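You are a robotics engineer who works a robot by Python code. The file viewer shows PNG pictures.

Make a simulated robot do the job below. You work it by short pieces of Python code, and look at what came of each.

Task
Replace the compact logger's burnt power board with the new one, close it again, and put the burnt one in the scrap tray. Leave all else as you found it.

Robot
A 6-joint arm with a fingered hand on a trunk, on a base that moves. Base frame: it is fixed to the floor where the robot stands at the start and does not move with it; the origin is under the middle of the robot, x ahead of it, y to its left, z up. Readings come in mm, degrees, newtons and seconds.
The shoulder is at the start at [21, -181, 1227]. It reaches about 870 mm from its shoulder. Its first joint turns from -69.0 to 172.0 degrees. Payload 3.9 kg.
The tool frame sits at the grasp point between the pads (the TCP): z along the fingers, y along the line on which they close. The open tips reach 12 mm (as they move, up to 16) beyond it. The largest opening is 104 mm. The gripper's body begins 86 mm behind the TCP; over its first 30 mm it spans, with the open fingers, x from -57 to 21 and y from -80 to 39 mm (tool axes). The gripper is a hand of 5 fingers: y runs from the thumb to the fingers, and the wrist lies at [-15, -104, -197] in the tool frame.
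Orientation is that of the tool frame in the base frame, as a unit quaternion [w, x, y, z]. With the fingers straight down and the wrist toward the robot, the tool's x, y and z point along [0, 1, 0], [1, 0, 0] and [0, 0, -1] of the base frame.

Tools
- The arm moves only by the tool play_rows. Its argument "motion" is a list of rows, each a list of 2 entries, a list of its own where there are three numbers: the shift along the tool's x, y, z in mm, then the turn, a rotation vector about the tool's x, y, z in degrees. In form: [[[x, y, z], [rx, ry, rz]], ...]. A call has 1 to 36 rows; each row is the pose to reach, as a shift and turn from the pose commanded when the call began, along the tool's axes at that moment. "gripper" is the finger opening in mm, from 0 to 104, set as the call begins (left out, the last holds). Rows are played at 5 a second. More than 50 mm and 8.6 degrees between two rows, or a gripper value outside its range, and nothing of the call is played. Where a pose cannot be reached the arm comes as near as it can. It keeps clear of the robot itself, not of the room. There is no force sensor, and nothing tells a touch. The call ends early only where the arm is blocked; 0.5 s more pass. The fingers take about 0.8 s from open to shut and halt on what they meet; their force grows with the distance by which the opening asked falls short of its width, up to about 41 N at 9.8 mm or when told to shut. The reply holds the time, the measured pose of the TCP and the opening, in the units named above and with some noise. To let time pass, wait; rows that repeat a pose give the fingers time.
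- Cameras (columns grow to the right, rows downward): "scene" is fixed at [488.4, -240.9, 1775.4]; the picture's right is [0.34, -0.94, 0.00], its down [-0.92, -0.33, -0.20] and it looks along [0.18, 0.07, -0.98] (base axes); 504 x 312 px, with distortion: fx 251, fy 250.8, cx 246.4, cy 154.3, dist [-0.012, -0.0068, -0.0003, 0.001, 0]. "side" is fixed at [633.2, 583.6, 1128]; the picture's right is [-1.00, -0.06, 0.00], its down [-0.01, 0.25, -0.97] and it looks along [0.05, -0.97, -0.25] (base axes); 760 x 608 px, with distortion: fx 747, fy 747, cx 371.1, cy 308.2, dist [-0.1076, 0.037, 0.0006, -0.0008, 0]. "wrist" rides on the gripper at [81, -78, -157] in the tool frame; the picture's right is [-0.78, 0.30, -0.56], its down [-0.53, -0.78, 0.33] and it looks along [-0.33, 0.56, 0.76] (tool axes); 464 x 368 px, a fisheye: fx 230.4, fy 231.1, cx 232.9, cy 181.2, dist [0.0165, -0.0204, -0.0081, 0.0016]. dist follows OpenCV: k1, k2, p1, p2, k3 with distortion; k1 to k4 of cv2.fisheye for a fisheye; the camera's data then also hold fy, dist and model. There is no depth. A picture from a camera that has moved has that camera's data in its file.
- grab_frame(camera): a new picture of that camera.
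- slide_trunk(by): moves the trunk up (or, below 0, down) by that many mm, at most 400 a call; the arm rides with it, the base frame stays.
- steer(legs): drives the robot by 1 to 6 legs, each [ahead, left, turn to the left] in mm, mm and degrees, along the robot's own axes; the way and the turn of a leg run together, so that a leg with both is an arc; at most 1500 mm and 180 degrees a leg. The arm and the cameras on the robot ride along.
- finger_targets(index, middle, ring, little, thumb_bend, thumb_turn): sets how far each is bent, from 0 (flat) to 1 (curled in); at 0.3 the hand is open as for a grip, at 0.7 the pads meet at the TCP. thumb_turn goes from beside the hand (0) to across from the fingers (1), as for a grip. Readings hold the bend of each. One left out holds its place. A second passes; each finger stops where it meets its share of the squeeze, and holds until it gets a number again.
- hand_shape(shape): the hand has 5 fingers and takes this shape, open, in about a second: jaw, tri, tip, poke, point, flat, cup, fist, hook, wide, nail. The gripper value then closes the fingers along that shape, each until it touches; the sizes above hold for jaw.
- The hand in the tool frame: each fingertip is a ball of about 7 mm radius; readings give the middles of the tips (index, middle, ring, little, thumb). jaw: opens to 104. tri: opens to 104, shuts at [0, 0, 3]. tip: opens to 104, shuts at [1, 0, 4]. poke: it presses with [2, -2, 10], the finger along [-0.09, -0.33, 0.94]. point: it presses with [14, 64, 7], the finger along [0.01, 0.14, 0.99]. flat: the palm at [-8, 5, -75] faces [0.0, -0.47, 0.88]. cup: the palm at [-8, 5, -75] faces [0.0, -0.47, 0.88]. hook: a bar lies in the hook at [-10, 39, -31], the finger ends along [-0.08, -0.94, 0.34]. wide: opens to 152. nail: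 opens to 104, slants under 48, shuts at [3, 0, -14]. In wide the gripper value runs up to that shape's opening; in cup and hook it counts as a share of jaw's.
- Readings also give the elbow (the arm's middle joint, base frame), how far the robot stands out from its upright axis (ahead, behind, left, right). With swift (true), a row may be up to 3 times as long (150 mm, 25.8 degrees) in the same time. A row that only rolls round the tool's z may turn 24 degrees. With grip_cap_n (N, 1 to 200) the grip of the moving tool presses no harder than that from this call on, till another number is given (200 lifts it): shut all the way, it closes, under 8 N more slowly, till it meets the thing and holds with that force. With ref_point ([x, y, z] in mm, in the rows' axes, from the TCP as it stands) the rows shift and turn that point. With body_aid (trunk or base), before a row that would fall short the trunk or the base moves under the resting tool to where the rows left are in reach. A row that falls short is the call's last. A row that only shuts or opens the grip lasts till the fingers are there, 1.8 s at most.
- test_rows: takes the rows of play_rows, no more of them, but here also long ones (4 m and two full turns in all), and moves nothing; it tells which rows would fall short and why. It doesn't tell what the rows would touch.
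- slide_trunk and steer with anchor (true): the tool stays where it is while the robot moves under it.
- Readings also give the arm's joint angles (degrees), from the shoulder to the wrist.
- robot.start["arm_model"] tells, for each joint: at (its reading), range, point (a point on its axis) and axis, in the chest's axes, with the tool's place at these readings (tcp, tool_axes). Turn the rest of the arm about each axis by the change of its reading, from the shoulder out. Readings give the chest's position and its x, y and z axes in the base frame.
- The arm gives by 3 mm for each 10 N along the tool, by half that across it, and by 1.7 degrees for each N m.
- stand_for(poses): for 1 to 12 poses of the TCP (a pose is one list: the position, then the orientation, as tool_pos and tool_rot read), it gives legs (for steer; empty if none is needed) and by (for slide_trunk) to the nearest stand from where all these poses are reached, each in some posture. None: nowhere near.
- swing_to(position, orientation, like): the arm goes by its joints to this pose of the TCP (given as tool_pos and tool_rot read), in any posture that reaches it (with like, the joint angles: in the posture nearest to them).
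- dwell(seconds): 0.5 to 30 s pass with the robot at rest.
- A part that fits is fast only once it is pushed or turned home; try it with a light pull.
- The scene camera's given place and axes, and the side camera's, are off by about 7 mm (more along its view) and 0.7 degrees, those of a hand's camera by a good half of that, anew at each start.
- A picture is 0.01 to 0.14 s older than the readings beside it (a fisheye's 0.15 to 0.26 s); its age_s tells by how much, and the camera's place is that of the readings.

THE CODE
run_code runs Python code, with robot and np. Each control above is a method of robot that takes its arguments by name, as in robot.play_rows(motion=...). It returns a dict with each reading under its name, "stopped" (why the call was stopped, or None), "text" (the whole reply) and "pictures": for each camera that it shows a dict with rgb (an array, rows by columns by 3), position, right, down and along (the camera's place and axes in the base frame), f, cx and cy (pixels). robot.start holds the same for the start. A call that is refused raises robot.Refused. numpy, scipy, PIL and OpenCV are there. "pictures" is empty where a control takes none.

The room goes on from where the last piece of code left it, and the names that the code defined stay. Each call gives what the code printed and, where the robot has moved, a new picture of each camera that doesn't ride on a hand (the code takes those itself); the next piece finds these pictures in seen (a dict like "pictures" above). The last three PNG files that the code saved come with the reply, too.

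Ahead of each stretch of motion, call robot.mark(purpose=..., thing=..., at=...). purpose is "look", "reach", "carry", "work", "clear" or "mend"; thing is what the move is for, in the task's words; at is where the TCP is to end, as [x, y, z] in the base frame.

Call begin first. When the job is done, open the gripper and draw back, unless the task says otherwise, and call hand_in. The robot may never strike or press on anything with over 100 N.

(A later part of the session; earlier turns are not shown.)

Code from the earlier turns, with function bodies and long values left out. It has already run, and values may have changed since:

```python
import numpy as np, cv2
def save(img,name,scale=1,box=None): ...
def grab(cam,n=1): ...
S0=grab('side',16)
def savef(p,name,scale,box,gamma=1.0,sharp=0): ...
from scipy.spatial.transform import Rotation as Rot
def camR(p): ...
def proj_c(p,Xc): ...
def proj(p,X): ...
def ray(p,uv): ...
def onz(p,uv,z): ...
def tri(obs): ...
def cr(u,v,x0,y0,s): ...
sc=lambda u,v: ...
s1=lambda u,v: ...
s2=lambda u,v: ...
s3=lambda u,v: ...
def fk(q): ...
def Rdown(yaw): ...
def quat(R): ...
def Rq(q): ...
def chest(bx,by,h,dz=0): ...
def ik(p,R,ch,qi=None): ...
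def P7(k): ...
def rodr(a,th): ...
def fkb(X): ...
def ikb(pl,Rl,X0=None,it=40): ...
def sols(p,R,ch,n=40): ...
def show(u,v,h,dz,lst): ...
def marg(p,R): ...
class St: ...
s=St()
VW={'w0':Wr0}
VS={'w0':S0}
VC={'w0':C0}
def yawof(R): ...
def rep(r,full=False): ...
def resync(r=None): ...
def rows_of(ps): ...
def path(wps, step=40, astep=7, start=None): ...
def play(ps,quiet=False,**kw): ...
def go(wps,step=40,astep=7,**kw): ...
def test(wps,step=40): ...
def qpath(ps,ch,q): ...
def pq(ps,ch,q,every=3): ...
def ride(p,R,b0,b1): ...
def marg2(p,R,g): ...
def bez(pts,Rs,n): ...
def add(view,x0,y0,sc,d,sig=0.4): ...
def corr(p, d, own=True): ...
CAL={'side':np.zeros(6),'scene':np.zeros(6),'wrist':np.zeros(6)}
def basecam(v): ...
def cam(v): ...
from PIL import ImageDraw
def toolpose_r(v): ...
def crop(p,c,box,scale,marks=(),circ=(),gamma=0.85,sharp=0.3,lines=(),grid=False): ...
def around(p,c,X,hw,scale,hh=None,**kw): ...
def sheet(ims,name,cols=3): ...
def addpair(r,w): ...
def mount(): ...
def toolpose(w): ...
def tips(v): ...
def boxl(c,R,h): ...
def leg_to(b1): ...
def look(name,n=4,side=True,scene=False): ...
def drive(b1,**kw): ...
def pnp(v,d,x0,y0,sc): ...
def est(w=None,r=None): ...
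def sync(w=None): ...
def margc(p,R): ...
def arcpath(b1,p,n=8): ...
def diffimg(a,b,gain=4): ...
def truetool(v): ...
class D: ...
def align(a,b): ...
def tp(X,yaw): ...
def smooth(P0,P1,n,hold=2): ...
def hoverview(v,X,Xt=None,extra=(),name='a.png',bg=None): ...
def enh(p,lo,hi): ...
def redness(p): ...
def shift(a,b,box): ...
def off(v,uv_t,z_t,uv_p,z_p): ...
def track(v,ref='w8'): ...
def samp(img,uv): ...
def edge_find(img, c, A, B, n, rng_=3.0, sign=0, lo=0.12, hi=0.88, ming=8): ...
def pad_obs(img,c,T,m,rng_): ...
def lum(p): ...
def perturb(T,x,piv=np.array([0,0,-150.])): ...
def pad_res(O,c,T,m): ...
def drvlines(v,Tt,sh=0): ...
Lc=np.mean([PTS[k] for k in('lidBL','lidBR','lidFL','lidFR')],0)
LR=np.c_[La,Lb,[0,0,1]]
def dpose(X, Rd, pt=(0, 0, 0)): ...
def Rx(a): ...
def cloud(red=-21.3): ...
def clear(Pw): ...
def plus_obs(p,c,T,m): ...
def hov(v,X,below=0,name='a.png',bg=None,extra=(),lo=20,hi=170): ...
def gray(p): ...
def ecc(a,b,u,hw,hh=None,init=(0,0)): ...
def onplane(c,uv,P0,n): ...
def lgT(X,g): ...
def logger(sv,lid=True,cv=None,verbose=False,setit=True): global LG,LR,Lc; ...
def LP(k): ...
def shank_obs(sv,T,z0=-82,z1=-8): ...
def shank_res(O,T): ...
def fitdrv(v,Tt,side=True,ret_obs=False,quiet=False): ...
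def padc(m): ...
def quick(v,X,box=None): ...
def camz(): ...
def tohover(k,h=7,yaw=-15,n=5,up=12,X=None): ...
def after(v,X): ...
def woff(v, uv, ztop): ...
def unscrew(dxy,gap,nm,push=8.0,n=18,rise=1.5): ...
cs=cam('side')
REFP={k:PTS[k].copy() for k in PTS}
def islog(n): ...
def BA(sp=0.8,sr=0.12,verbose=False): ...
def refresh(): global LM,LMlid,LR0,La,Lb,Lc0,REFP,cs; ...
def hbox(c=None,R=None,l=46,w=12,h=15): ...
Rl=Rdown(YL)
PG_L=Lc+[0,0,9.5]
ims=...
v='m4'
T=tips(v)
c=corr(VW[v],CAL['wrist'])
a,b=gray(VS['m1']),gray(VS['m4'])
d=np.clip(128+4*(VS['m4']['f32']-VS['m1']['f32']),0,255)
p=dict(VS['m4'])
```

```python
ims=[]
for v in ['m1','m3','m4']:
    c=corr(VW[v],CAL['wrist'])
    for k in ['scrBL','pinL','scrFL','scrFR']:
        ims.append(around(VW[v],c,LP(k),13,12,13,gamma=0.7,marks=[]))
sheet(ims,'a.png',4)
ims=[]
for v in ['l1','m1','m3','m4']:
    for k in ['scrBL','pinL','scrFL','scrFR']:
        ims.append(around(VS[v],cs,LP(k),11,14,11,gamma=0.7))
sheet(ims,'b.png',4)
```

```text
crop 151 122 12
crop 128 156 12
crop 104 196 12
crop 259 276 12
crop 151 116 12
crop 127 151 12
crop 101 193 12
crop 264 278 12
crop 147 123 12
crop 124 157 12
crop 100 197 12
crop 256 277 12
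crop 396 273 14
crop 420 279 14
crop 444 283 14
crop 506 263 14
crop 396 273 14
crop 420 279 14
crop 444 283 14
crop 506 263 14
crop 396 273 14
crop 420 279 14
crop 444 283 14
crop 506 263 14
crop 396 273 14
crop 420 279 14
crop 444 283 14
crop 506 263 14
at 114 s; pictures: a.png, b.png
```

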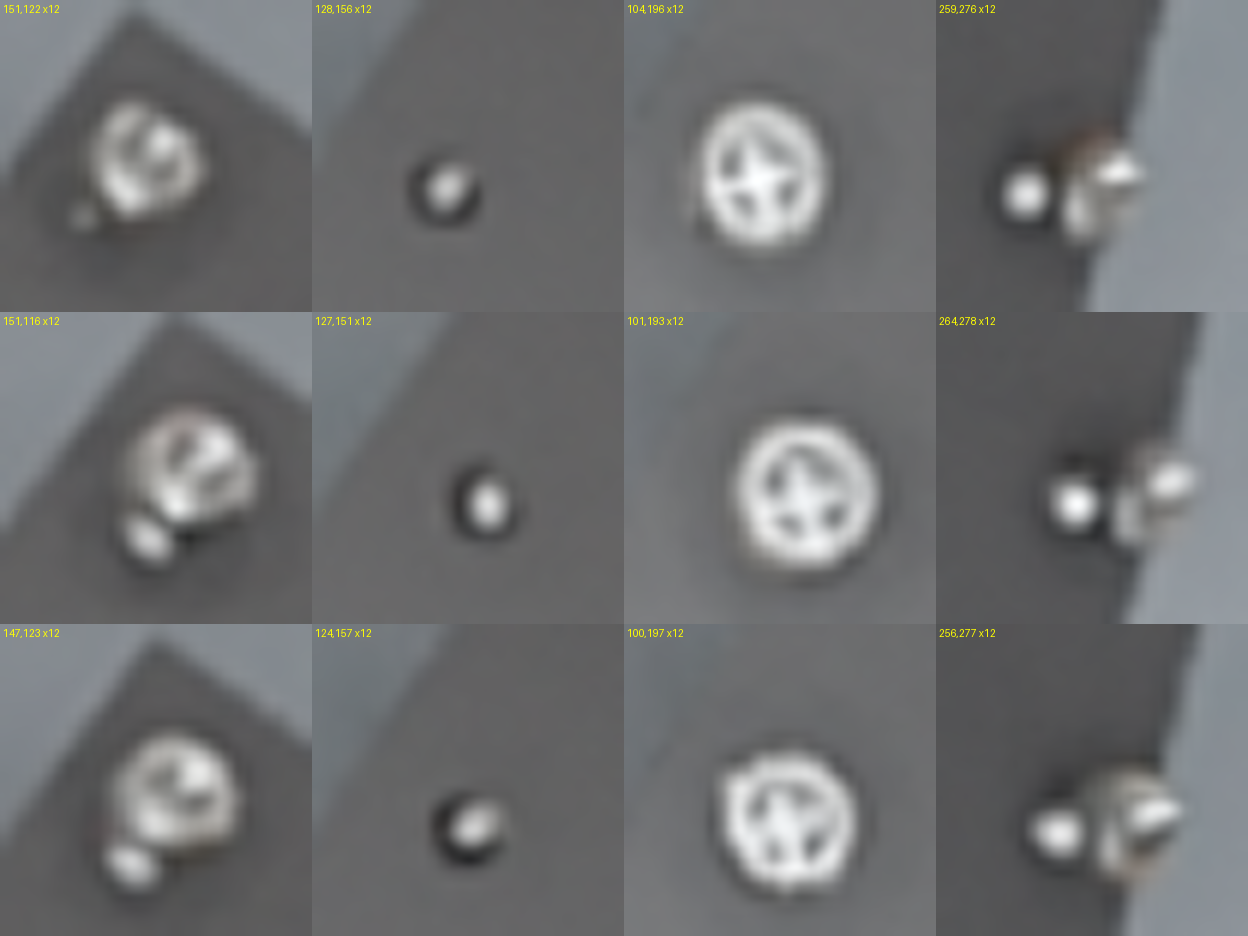

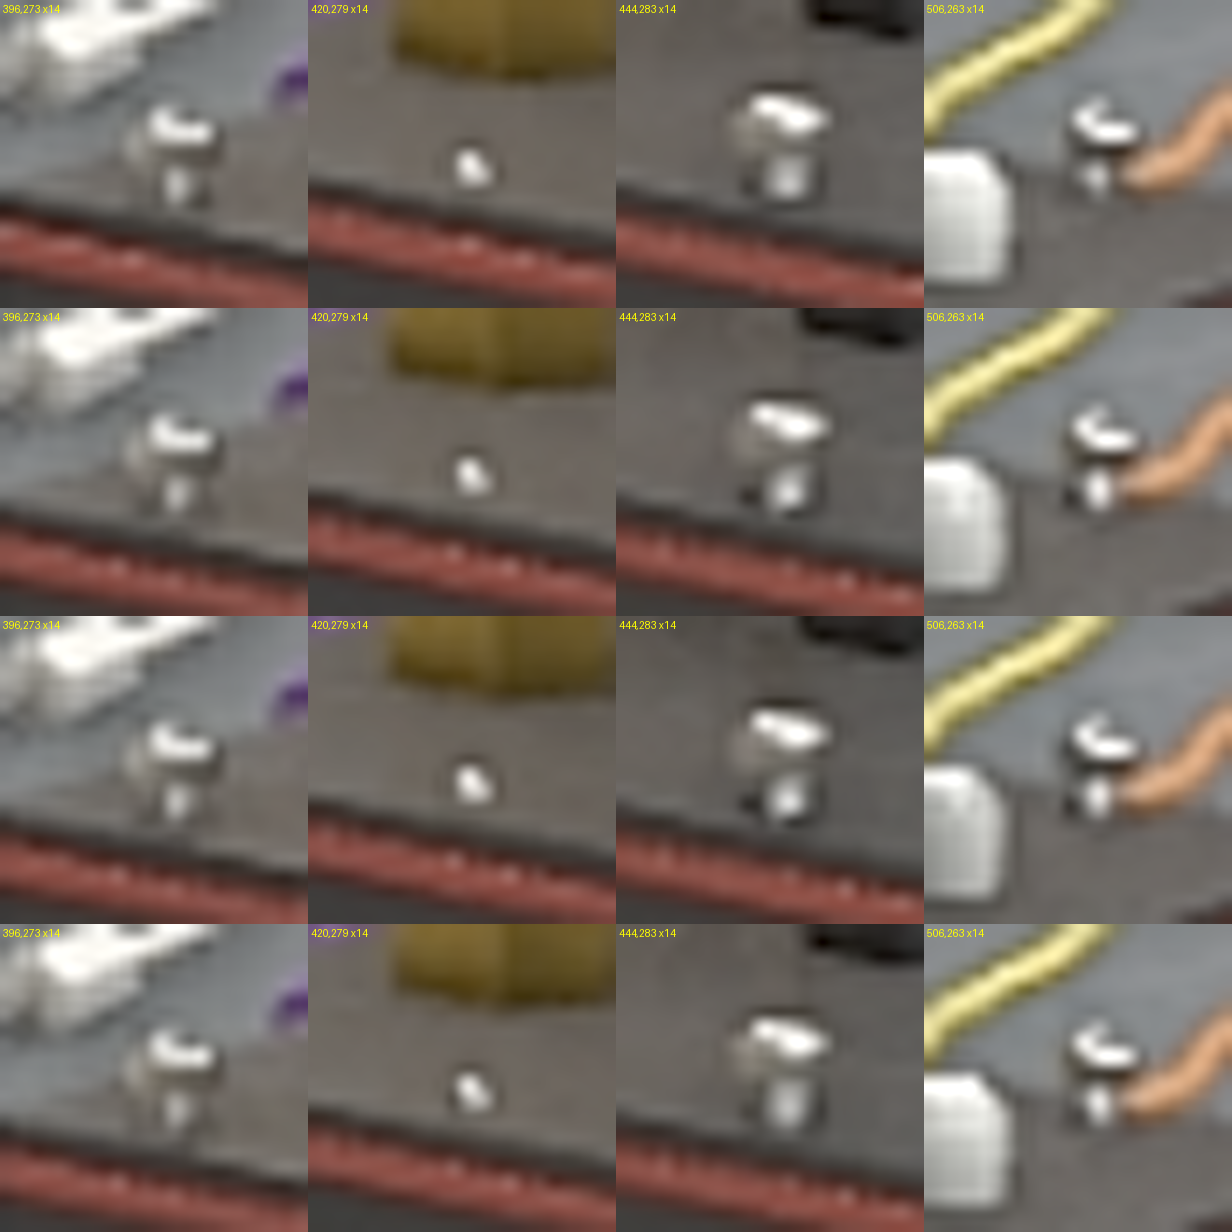

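```python
seq=[('S0',S0)]+[(v,VS[v]) for v in ['l1','l2','m1','m2','m3','m4']]
ims=[]
for (n0,p0),(n1,p1) in zip(seq[:-1],seq[1:]):
    d=np.clip(128+4*(p1['f32']-p0['f32']),0,255); p=dict(p1); p['f32']=d
    im=crop(p,cs,(385,245,550,350),4,gamma=1,sharp=0); ImageDraw.Draw(im).text((100,3),n0+'>'+n1,fill=(255,255,0)); ims.append(im)
sheet(ims,'a.png',2)
# red strip profile at front and left sides
def prof(p,X0,X1):
    zs=np.arange(-14,4.1,0.5); out=[]
    for z in zs:
        P=np.linspace(X0,X1,40)+[0,0,z]; uv=proj(cs,P).astype(np.float32)
        c=cv2.remap(p['f32'],uv[None,:,0],uv[None,:,1],cv2.INTER_LINEAR)[0].mean(0); out.append(c[0]-c[1])
    out=np.array(out); out-=out.min(); return (zs*out).sum()/out.sum(), out.sum()*0.5/out.max(), out.max()
for n,p in seq:
    print(n,'front',np.round(prof(p,Lc+LR@[70,-65,0],Lc+LR@[-70,-65,0]),2),'left',np.round(prof(p,Lc+LR@[90.5,50,0],Lc+LR@[90.5,-50,0]),2))
```

```text
S0 front [-4.78  5.52 54.2 ] left [-4.92  5.44 56.21]
l1 front [-5.25  5.43 60.89] left [-4.75  5.34 54.77]
l2 front [-5.12  5.55 62.21] left [-4.77  5.31 53.64]
m1 front [-5.12  5.41 55.88] left [-4.95  5.37 52.85]
m2 front [-5.09  5.4  56.13] left [-5.    5.32 52.15]
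m3 front [-5.08  5.42 56.24] left [-4.99  5.33 52.78]
m4 front [-5.57  5.43 58.16] left [-4.93  5.35 52.77]
at 114 s; pictures: a.png
```

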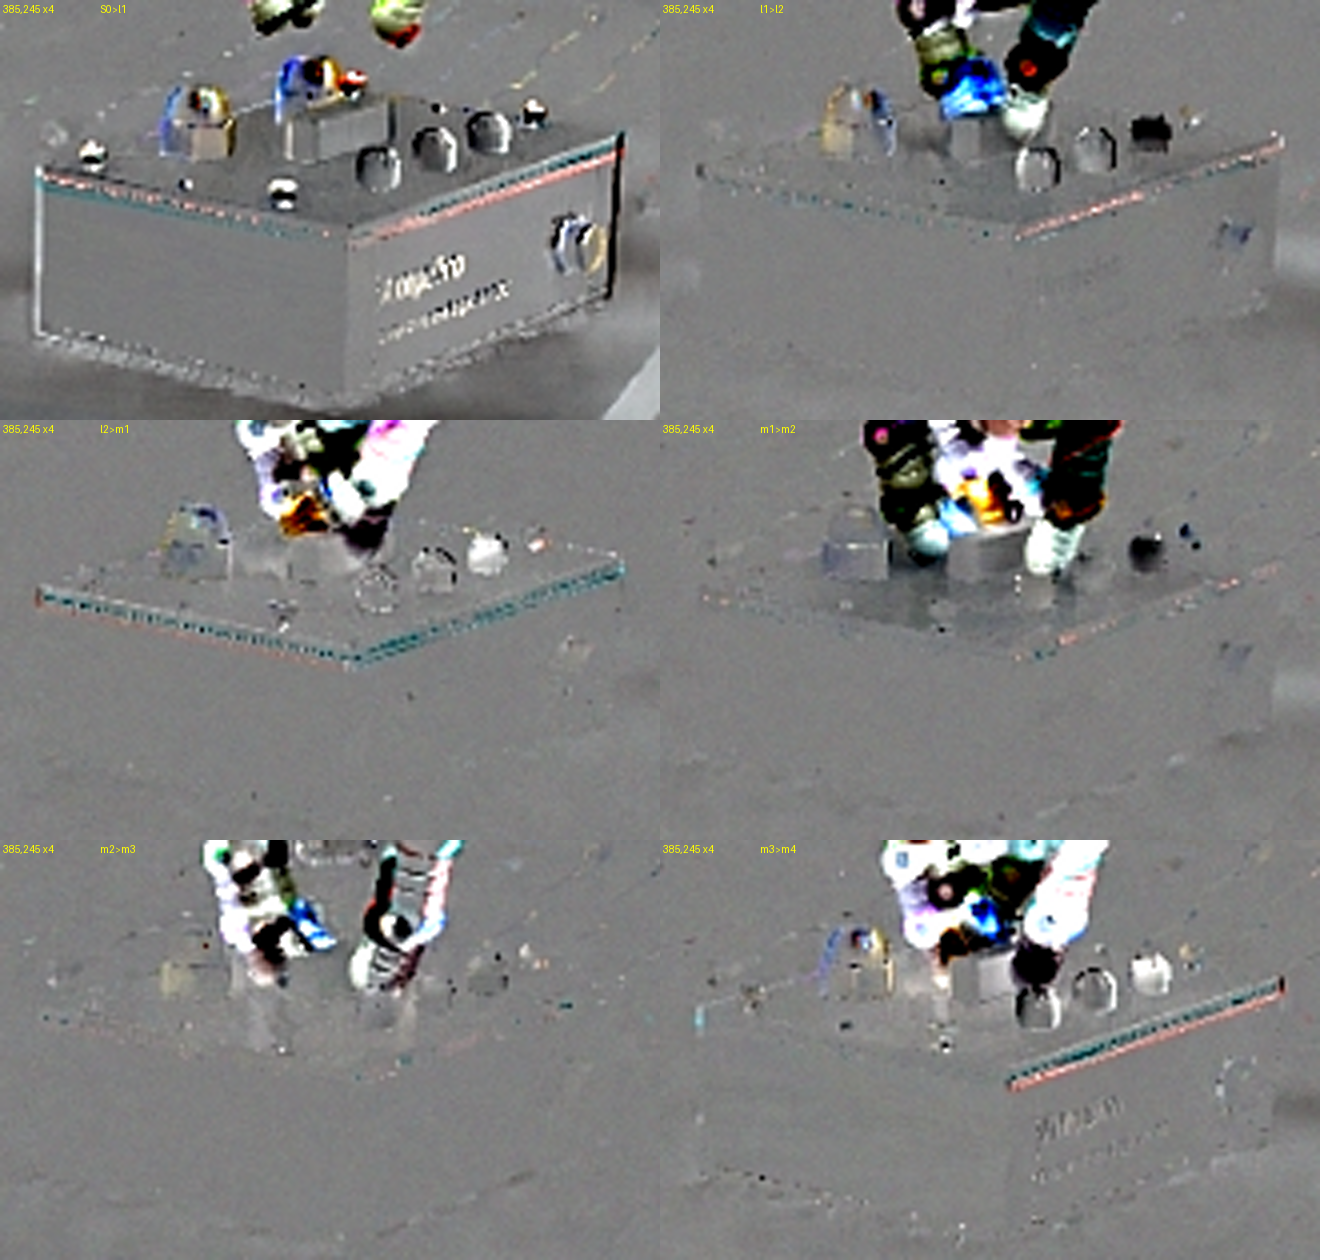

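```python
Rl3=Rl@Rot.from_euler('x',-3,degrees=True).as_matrix()
logger(VS['m4'])
PG_L=np.array([Lc[0]-0.3,Lc[1]+0.9,890.6])-0.8*LR[:,1]*(-1)*0
robot.mark(purpose='mend',thing='lid',at=(PG_L+[0,0,2.5]).round(1).tolist())
P=lambda z:np.array([PG_L[0],PG_L[1],z])
play([(P(912),Rl3)],gripper=12)
play([(P(912),Rl3),(P(906),Rl3),(P(897),Rl3),(PG_L,Rl3),(PG_L,Rl3)],gripper=28)
look('m5',3,True)
print((tips('m5')[[0,1,4]]-Lc)@LR)
play([(PG_L,Rl3),(PG_L,Rl3),(PG_L,Rl3),(PG_L,Rl3)],gripper=2,grip_cap_n=36)
print(s.last['fingertips'],s.last['bend'])
look('m6',4,True)
ims=[]
for v in ('m5','m6'):
    T=tips(v); c=corr(VW[v],CAL['wrist']); print((T[[0,1,4]]-Lc)@LR)
    ims+=[around(VS[v],cs,Lc+[0,0,18],36,9,34,gamma=0.6),around(VW[v],c,Lc+[0,0,10],54,6,51,gamma=0.6)]
sheet(ims,'a.png',2)
```

```text
logger moved [-0.87  0.4  -0.36] sd [0.08 0.29 0.08] n 13 rms 0.17943191777359246
t 115.2 stop None pos [ 551.3 -470.2  914.9] err [-0.02 -0.    2.9 ] rerr [-0.29  0.44  0.35] yaw -37.5 w 12.4 q [-1.9, 62.2, 0.0, 67.7, 62.7, -37.9, 1.8]
t 116.7 stop None pos [ 552.1 -469.4  895.5] err [0.78 0.8  4.9 ] rerr [-0.24  0.34  0.36] yaw -37.5 w 29.1 q [1.7, 58.8, 0.0, 63.5, 62.1, -38.2, -2.8]
m5 tool [ 551.38 -469.57  895.69] minus cmd [0.06 0.63 5.09] [-0.21  0.4   0.37]
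[[  9.84  19.76  10.44]
 [ -7.67  20.39   9.39]
 [ -0.45 -22.61   9.73]]
t 118.6 stop None pos [ 551.7 -470.6  895.8] err [ 0.38 -0.4   5.2 ] rerr [-0.39  0.14  0.3 ] yaw -37.5 w 5.2 q [1.7, 58.8, 0.0, 63.3, 62.2, -38.0, -2.8]
[[9.3, 9.3, 3.2], [-8.3, 8.8, 2.9], [-24.4, -6.8, -61.0], [-35.7, -8.6, -67.2], [-0.1, -9.6, 1.9]] [0.69, 0.69, 0.99, 1.0, 0.67, 1.0]
m6 tool [ 551.95 -471.17  895.73] minus cmd [ 0.63 -0.97  5.13] [-0.37  0.3   0.33]
[[  9.85  19.74  10.44]
 [ -7.66  20.38   9.39]
 [ -0.44 -22.63   9.73]]
crop 434 236 9
crop 173 170 6
[[ 9.46  9.72  9.73]
 [-8.14  9.27 10.15]
 [-0.01 -9.18 10.12]]
crop 434 236 9
crop 171 171 6
at 119 s; pictures: scene, side, a.png
```

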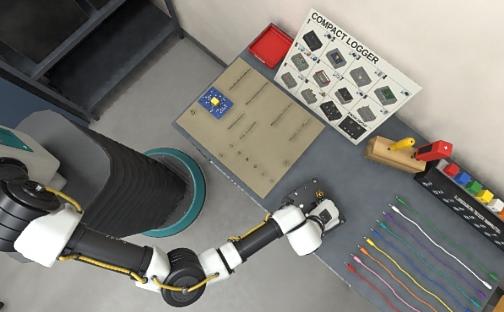

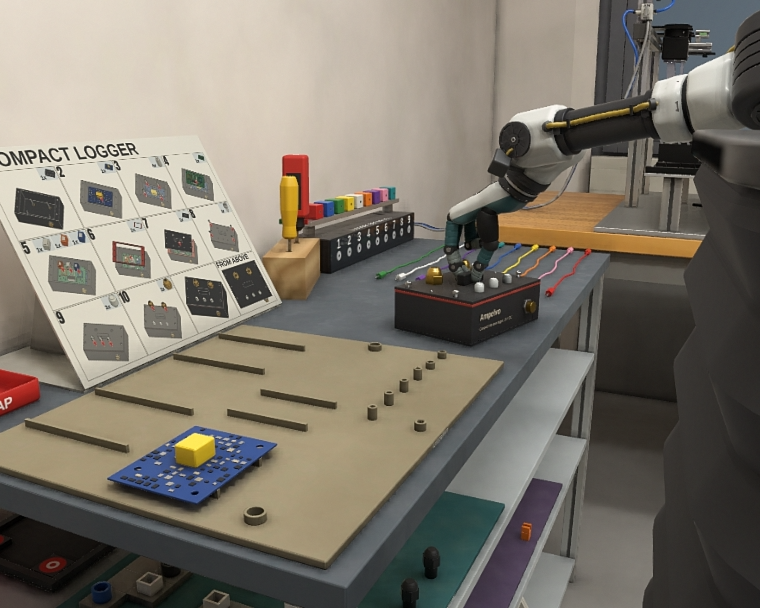

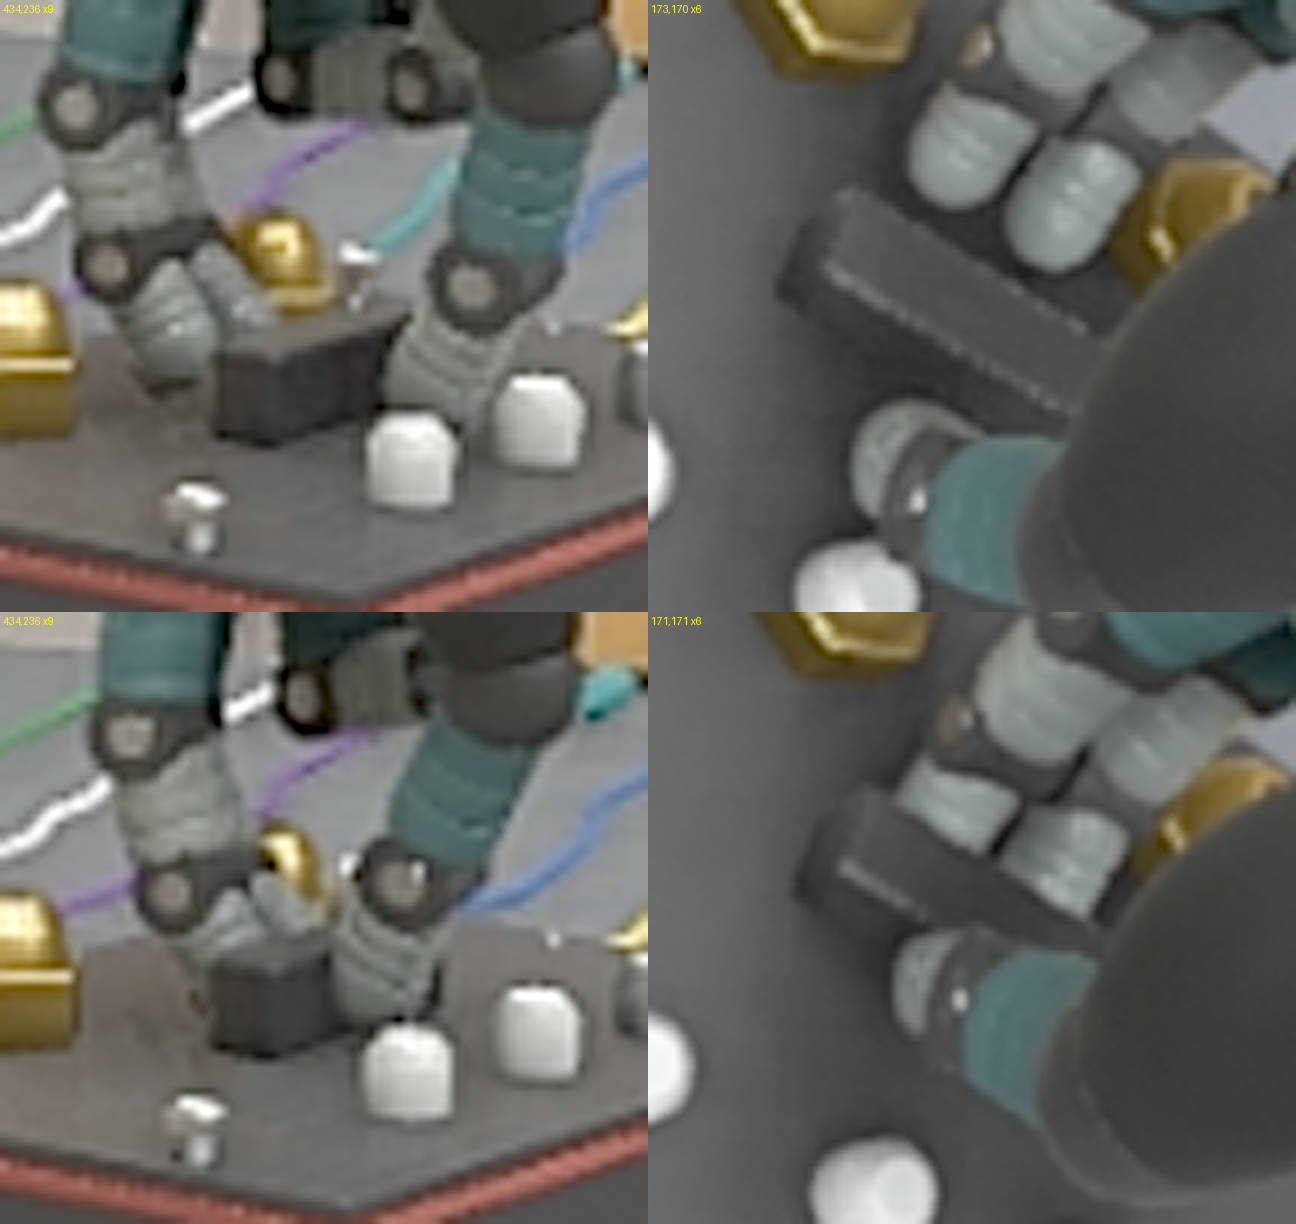

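```python
robot.mark(purpose='carry',thing='lid',at=[PG_L[0],PG_L[1],901])
play([(P(z),Rl3) for z in (893,895.5,898,898,898)])
print(s.last['fingertips'],s.last['bend'])
look('m7',4,True)
v='m7'
around(VS[v],cs,Lc+[0,0,0],85,7,50,gamma=0.7).save('a.png')
ims=[]
for v in ('m6','m7'):
    ims.append(crop(VW[v],None,(90,110,300,320),3,gamma=0.7))
sheet(ims,'b.png',2)
```

```text
t 119.8 stop None pos [ 552.2 -470.   900.9] err [0.88 0.2  2.9 ] rerr [-0.39  0.14  0.3 ] yaw -37.5 w 2.5 q [0.3, 59.8, 0.0, 64.9, 62.2, -37.9, -1.2]
[[9.3, 9.2, 4.4], [-9.4, 9.4, 4.1], [-25.3, -4.3, -66.5], [-36.7, -6.3, -70.2], [0.2, -7.1, 1.7]] [0.68, 0.68, 1.0, 1.0, 0.69, 1.0]
m7 tool [ 552.34 -468.72  900.8 ] minus cmd [1.02 1.48 2.8 ] [-0.3   0.25  0.31]
crop 384 232 7
at 120 s; pictures: scene, side, a.png, b.png
```

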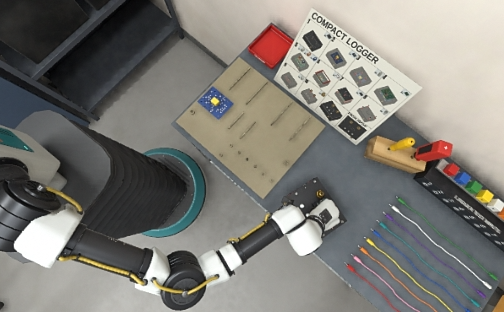

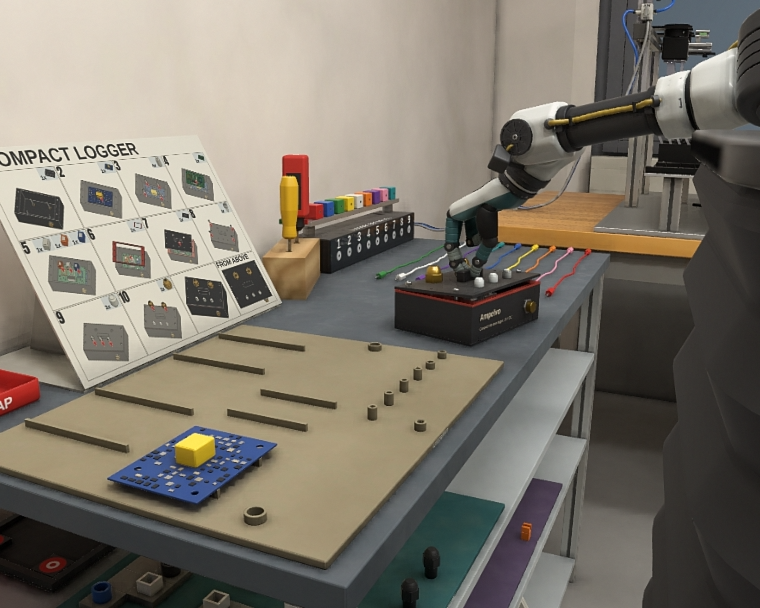

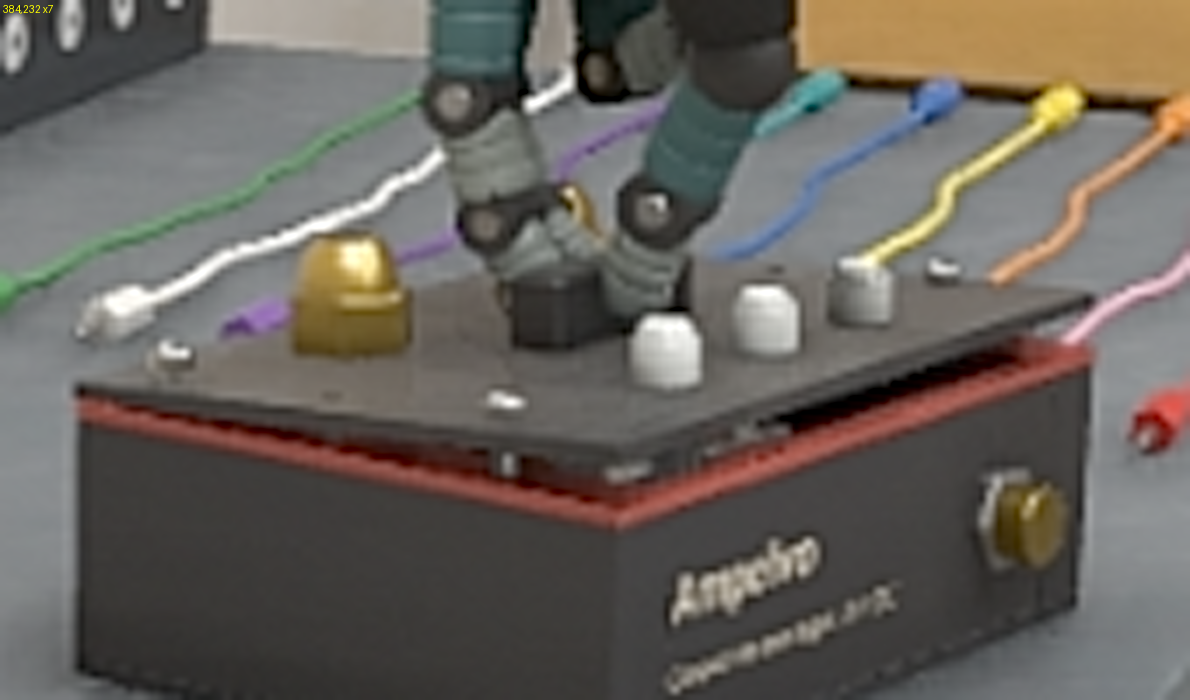

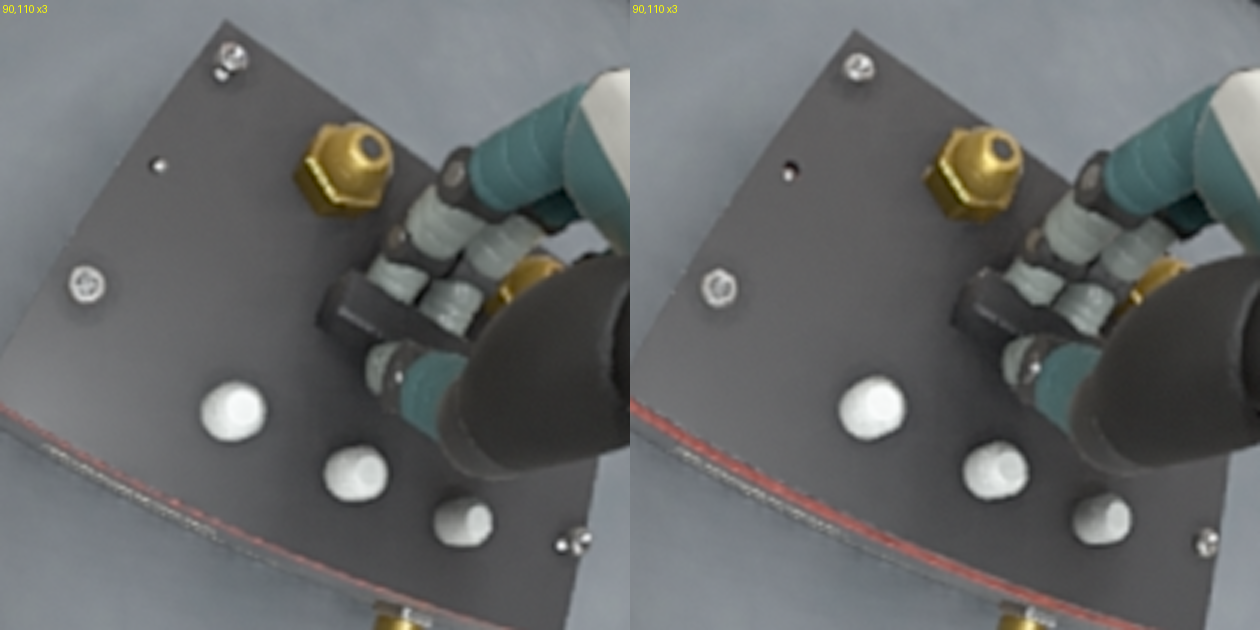

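```python
robot.mark(purpose='carry',thing='lid',at=[PG_L[0],PG_L[1],906])
RL=lambda a:Rl@Rx(a)
play([(P(899),RL(-5)),(P(900.5),RL(-7)),(P(902),RL(-8)),(P(903),RL(-8)),(P(903),RL(-8)),(P(903),RL(-8))],grip_cap_n=25)
print(s.last['fingertips'],s.last['bend'])
look('m8',4,True)
v='m8'
around(VS[v],cs,Lc+[0,0,0],85,7,50,gamma=0.7).save('a.png')
ims=[]
for v in ('m7','m8'):
    ims.append(crop(VW[v],None,(90,110,300,320),3,gamma=0.7))
sheet(ims,'b.png',2)
```

```text
t 121.1 stop None pos [ 552.4 -470.6  905. ] err [ 1.08 -0.4   2.  ] rerr [-0.12  0.41  0.03] yaw -37.8 w 2.9 q [-6.5, 61.9, 0.0, 68.8, 62.1, -29.2, 4.1]
[[2.8, 8.9, 4.0], [-6.8, 9.0, 3.8], [-25.3, -4.3, -66.5], [-36.7, -6.3, -70.2], [-1.5, -8.2, 2.3]] [0.69, 0.69, 1.0, 1.0, 0.68, 1.0]
m8 tool [ 551.23 -471.22  903.81] minus cmd [-0.09 -1.02  0.81] [-0.18  0.33  0.05]
crop 384 232 7
at 121 s; pictures: scene, side, a.png, b.png
```

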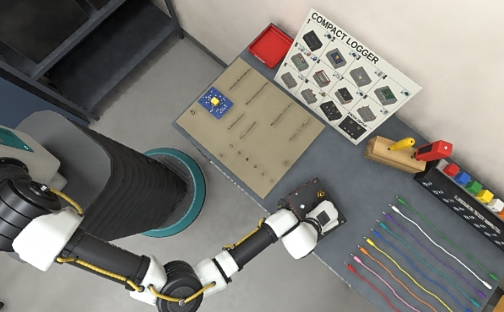

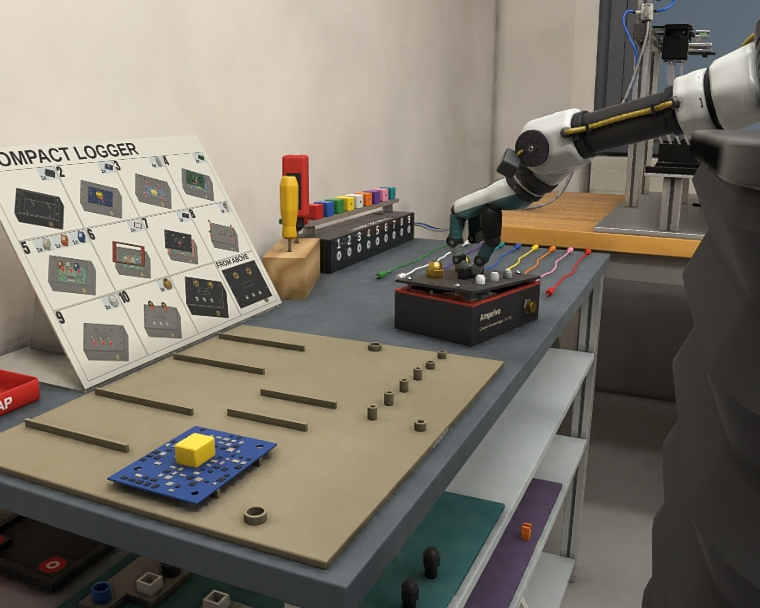

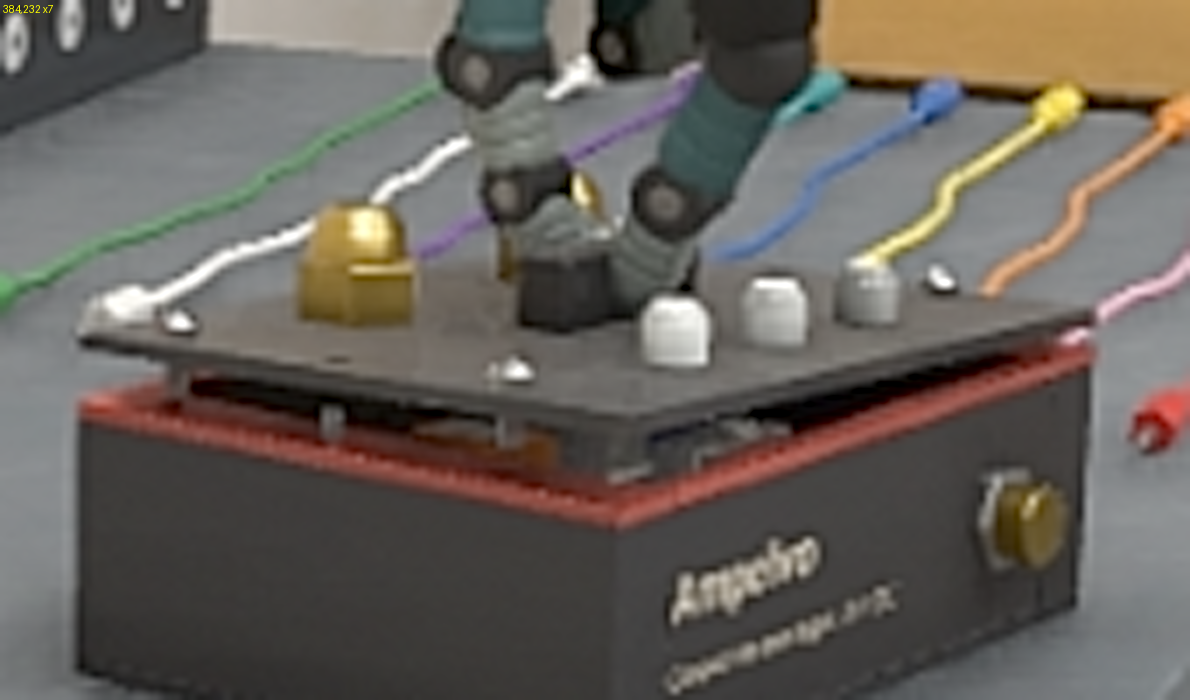

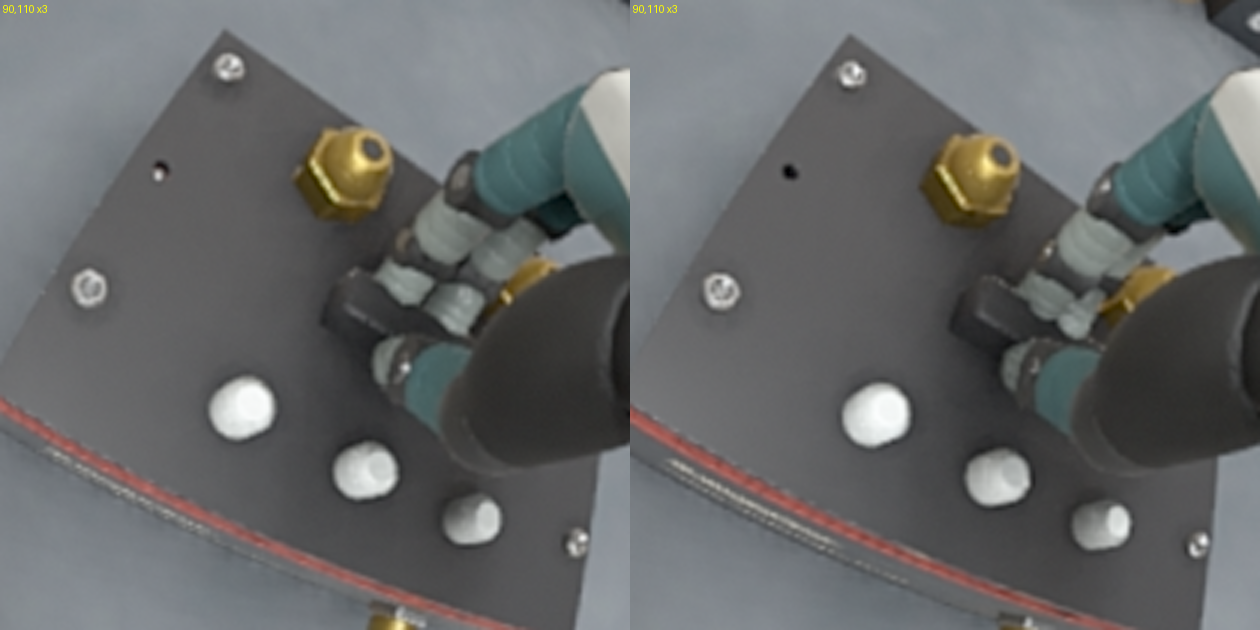

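```python
for k in ['lidBL','lidFL','lidFR','lidBR','lp1','lp2','lp3','gl1','gl2','pinL','pinR','scrBL','scrFL','scrFR','scrBR']: print(k,((LP(k)-Lc)@LR).round(1))
r=robot.grab_frame(camera='wrist'); print(r['text'])
v='m8'; c=corr(VW[v],CAL['wrist'])
ims=[around(VS[v],cs,Lc+[0,0,22],26,12,25,gamma=0.6),around(VW[v],c,Lc+[0,0,20],40,8,38,gamma=0.6),
 around(VS['m7'],cs,Lc+[0,0,22],26,12,25,gamma=0.6),around(VW['m7'],c,Lc+[0,0,20],40,8,38,gamma=0.6)]
sheet(ims,'a.png',2)
```

```text
lidBL [90.6 65.   0. ]
lidFL [ 89.5 -65.   -0. ]
lidFR [-89.8 -64.8   0. ]
lidBR [-90.3  64.7  -0. ]
lp1 [ 36.1 -40.7  12.3]
lp2 [  0.3 -40.7  12.3]
lp3 [-35.6 -40.5  12.3]
gl1 [36.4 36.2 23.4]
gl2 [-35.4  35.7  23.3]
pinL [81.8  7.6  1.8]
pinR [-80.2   7.7   1.5]
scrBL [82.3 47.9  3.6]
scrFL [ 81.8 -32.    3.6]
scrFR [-80.4 -32.3   3.5]
scrBR [-80.1  48.1   3.6]
taken
crop 444 242 12
crop 186 183 8
crop 444 242 12
crop 186 183 8
at 121 s; pictures: a.png
```

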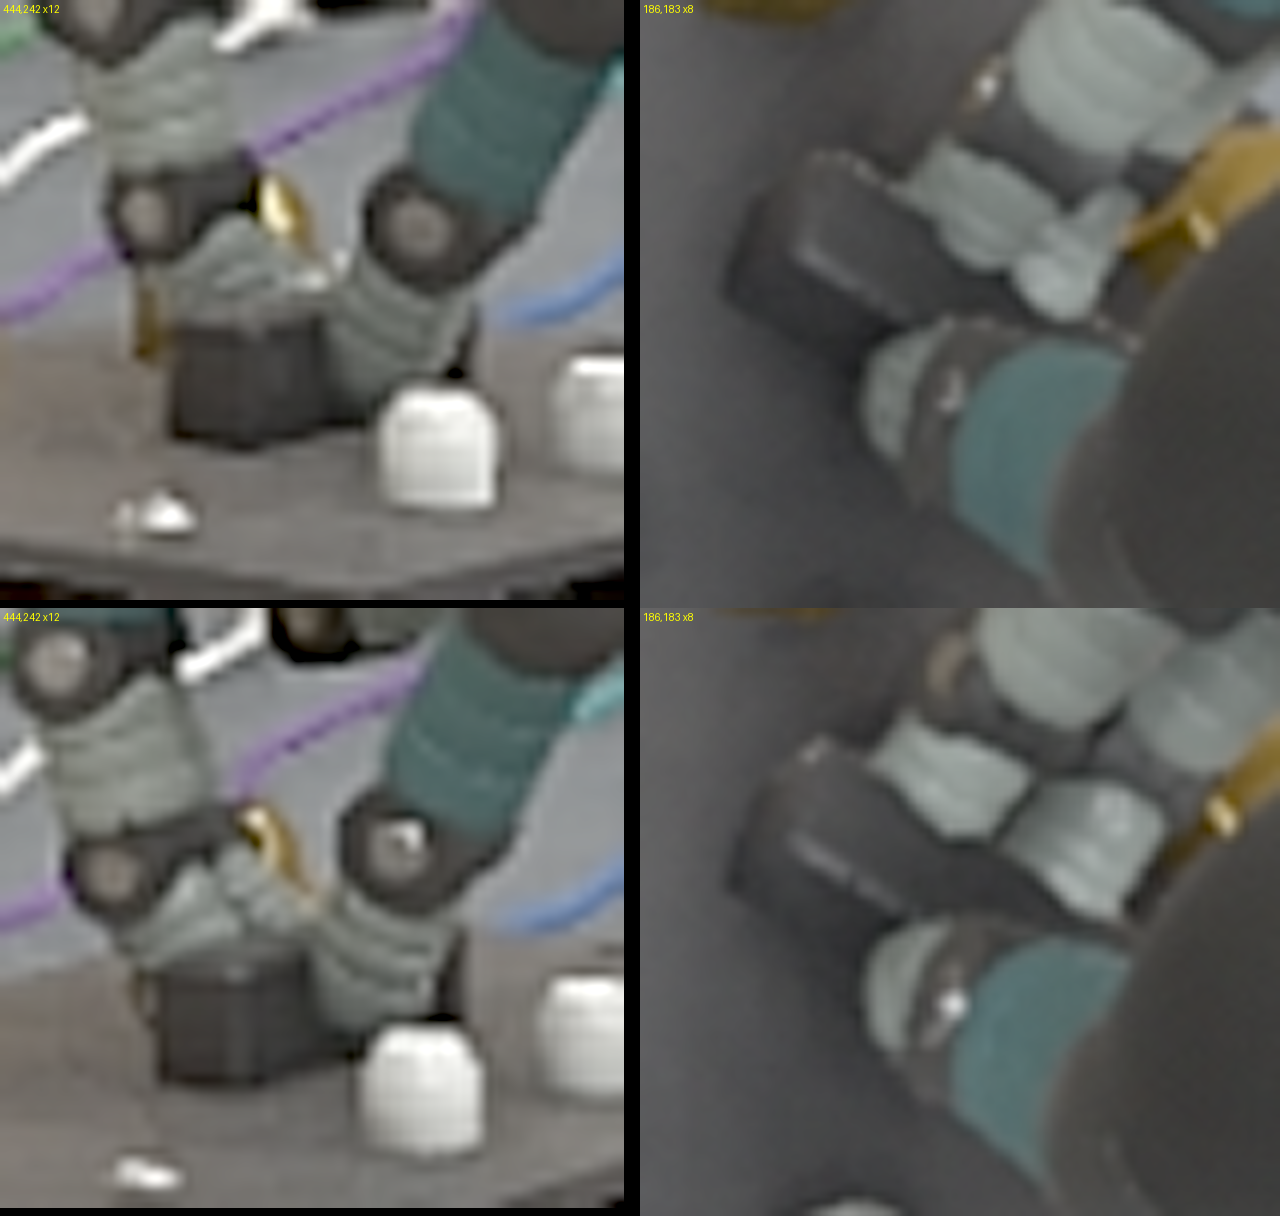

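```python
def Ry(a): return Rot.from_euler('y',a,degrees=True).as_matrix()
robot.mark(purpose='carry',thing='lid',at=[PG_L[0],PG_L[1],911])
RL2=lambda a,b:Rl@Ry(b)@Rx(a)
play([(P(904.5),RL2(-8,-1)),(P(906.5),RL2(-8,-2)),(P(909),RL2(-8,-3)),(P(909),RL2(-8,-3)),(P(909),RL2(-8,-3))])
print(s.last['fingertips'],s.last['bend'])
look('m9',4,True)
v='m9'
around(VS[v],cs,Lc+[0,0,6],85,7,50,gamma=0.7).save('a.png')
ims=[]
for v in ('m8','m9'):
    ims.append(crop(VW[v],None,(90,110,300,320),3,gamma=0.7))
sheet(ims,'b.png',2)
```

```text
t 122.6 stop None pos [ 552.7 -469.7  912.1] err [1.38 0.5  3.1 ] rerr [-0.15  0.34  0.08] yaw -37.3 w 2.6 q [-8.5, 62.5, 0.0, 71.4, 55.1, -29.1, 10.3]
[[10.2, 6.9, 4.7], [-5.5, 11.1, 3.5], [-25.3, -4.3, -66.5], [-36.7, -6.3, -70.2], [-4.8, -7.6, 2.9]] [0.7, 0.66, 1.0, 1.0, 0.68, 1.0]
m9 tool [ 551.21 -470.11  911.89] minus cmd [-0.11  0.09  2.89] [-0.06  0.23  0.03]
crop 384 228 7
at 123 s; pictures: scene, side, a.png, b.png
```

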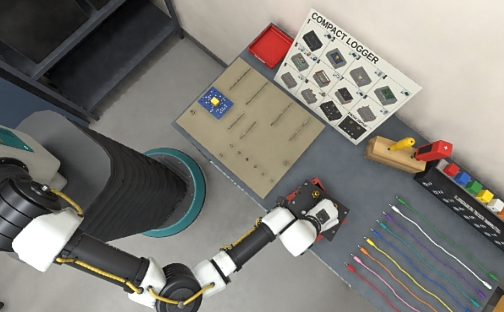

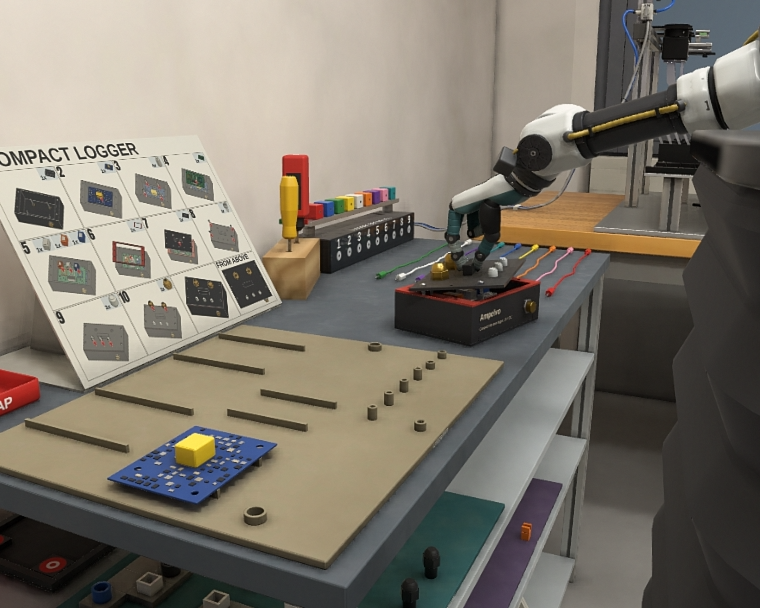

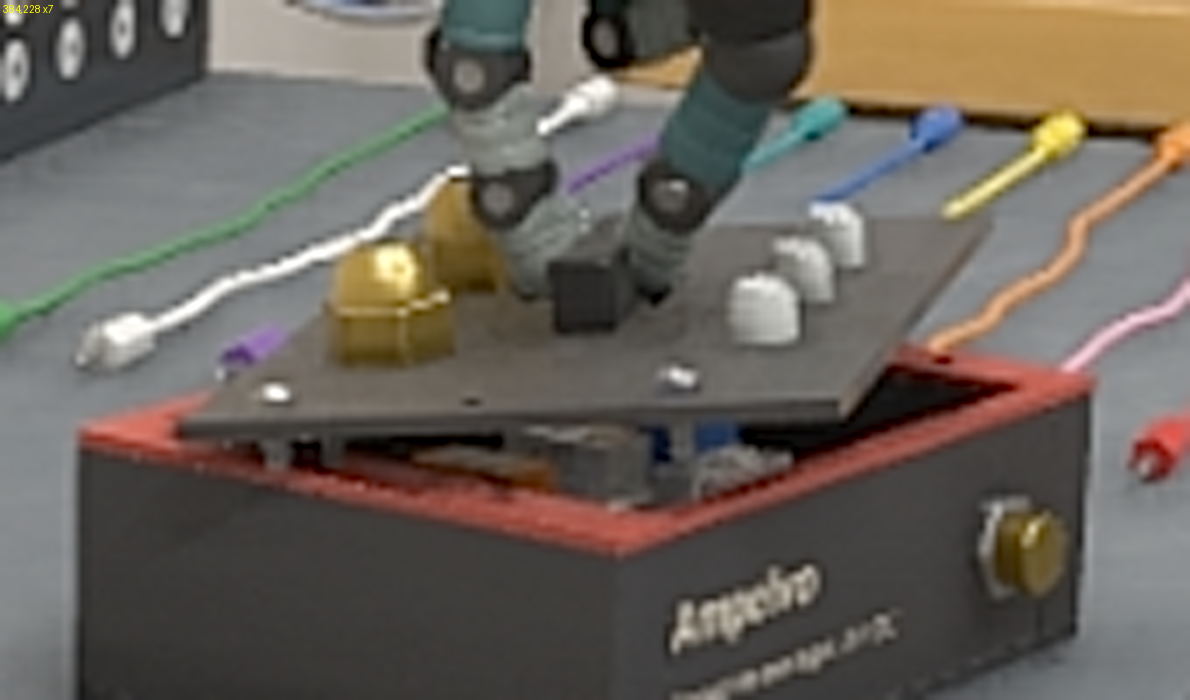

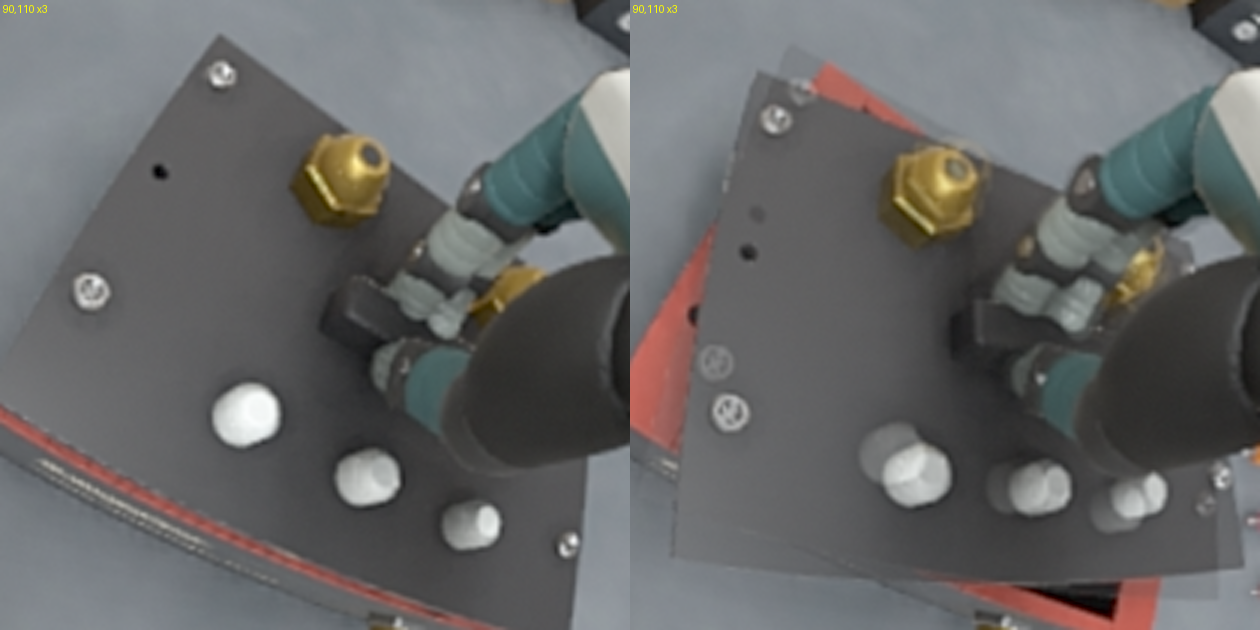

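```python
r=robot.grab_frame(camera='wrist'); print({k:r[k] for k in r if k not in('pictures',)})
look('m10',4,True,True)
v='m10'
around(VS[v],cs,Lc+[0,0,6],85,7,50,gamma=0.7).save('a.png')
crop(VW[v],None,(80,110,320,330),5,gamma=0.7).save('b.png')
around(VC[v],cam('scene'),Lc,45,12,40,gamma=0.7).save('c.png')
```

```text
{'stopped': None, 'text': 'taken', 'taken': ''}
m10 tool [ 551.25 -470.1   911.89] minus cmd [-0.07  0.1   2.89] [-0.06  0.24  0.03]
crop 384 228 7
crop 271 168 12
at 123 s; pictures: a.png, b.png, c.png
```

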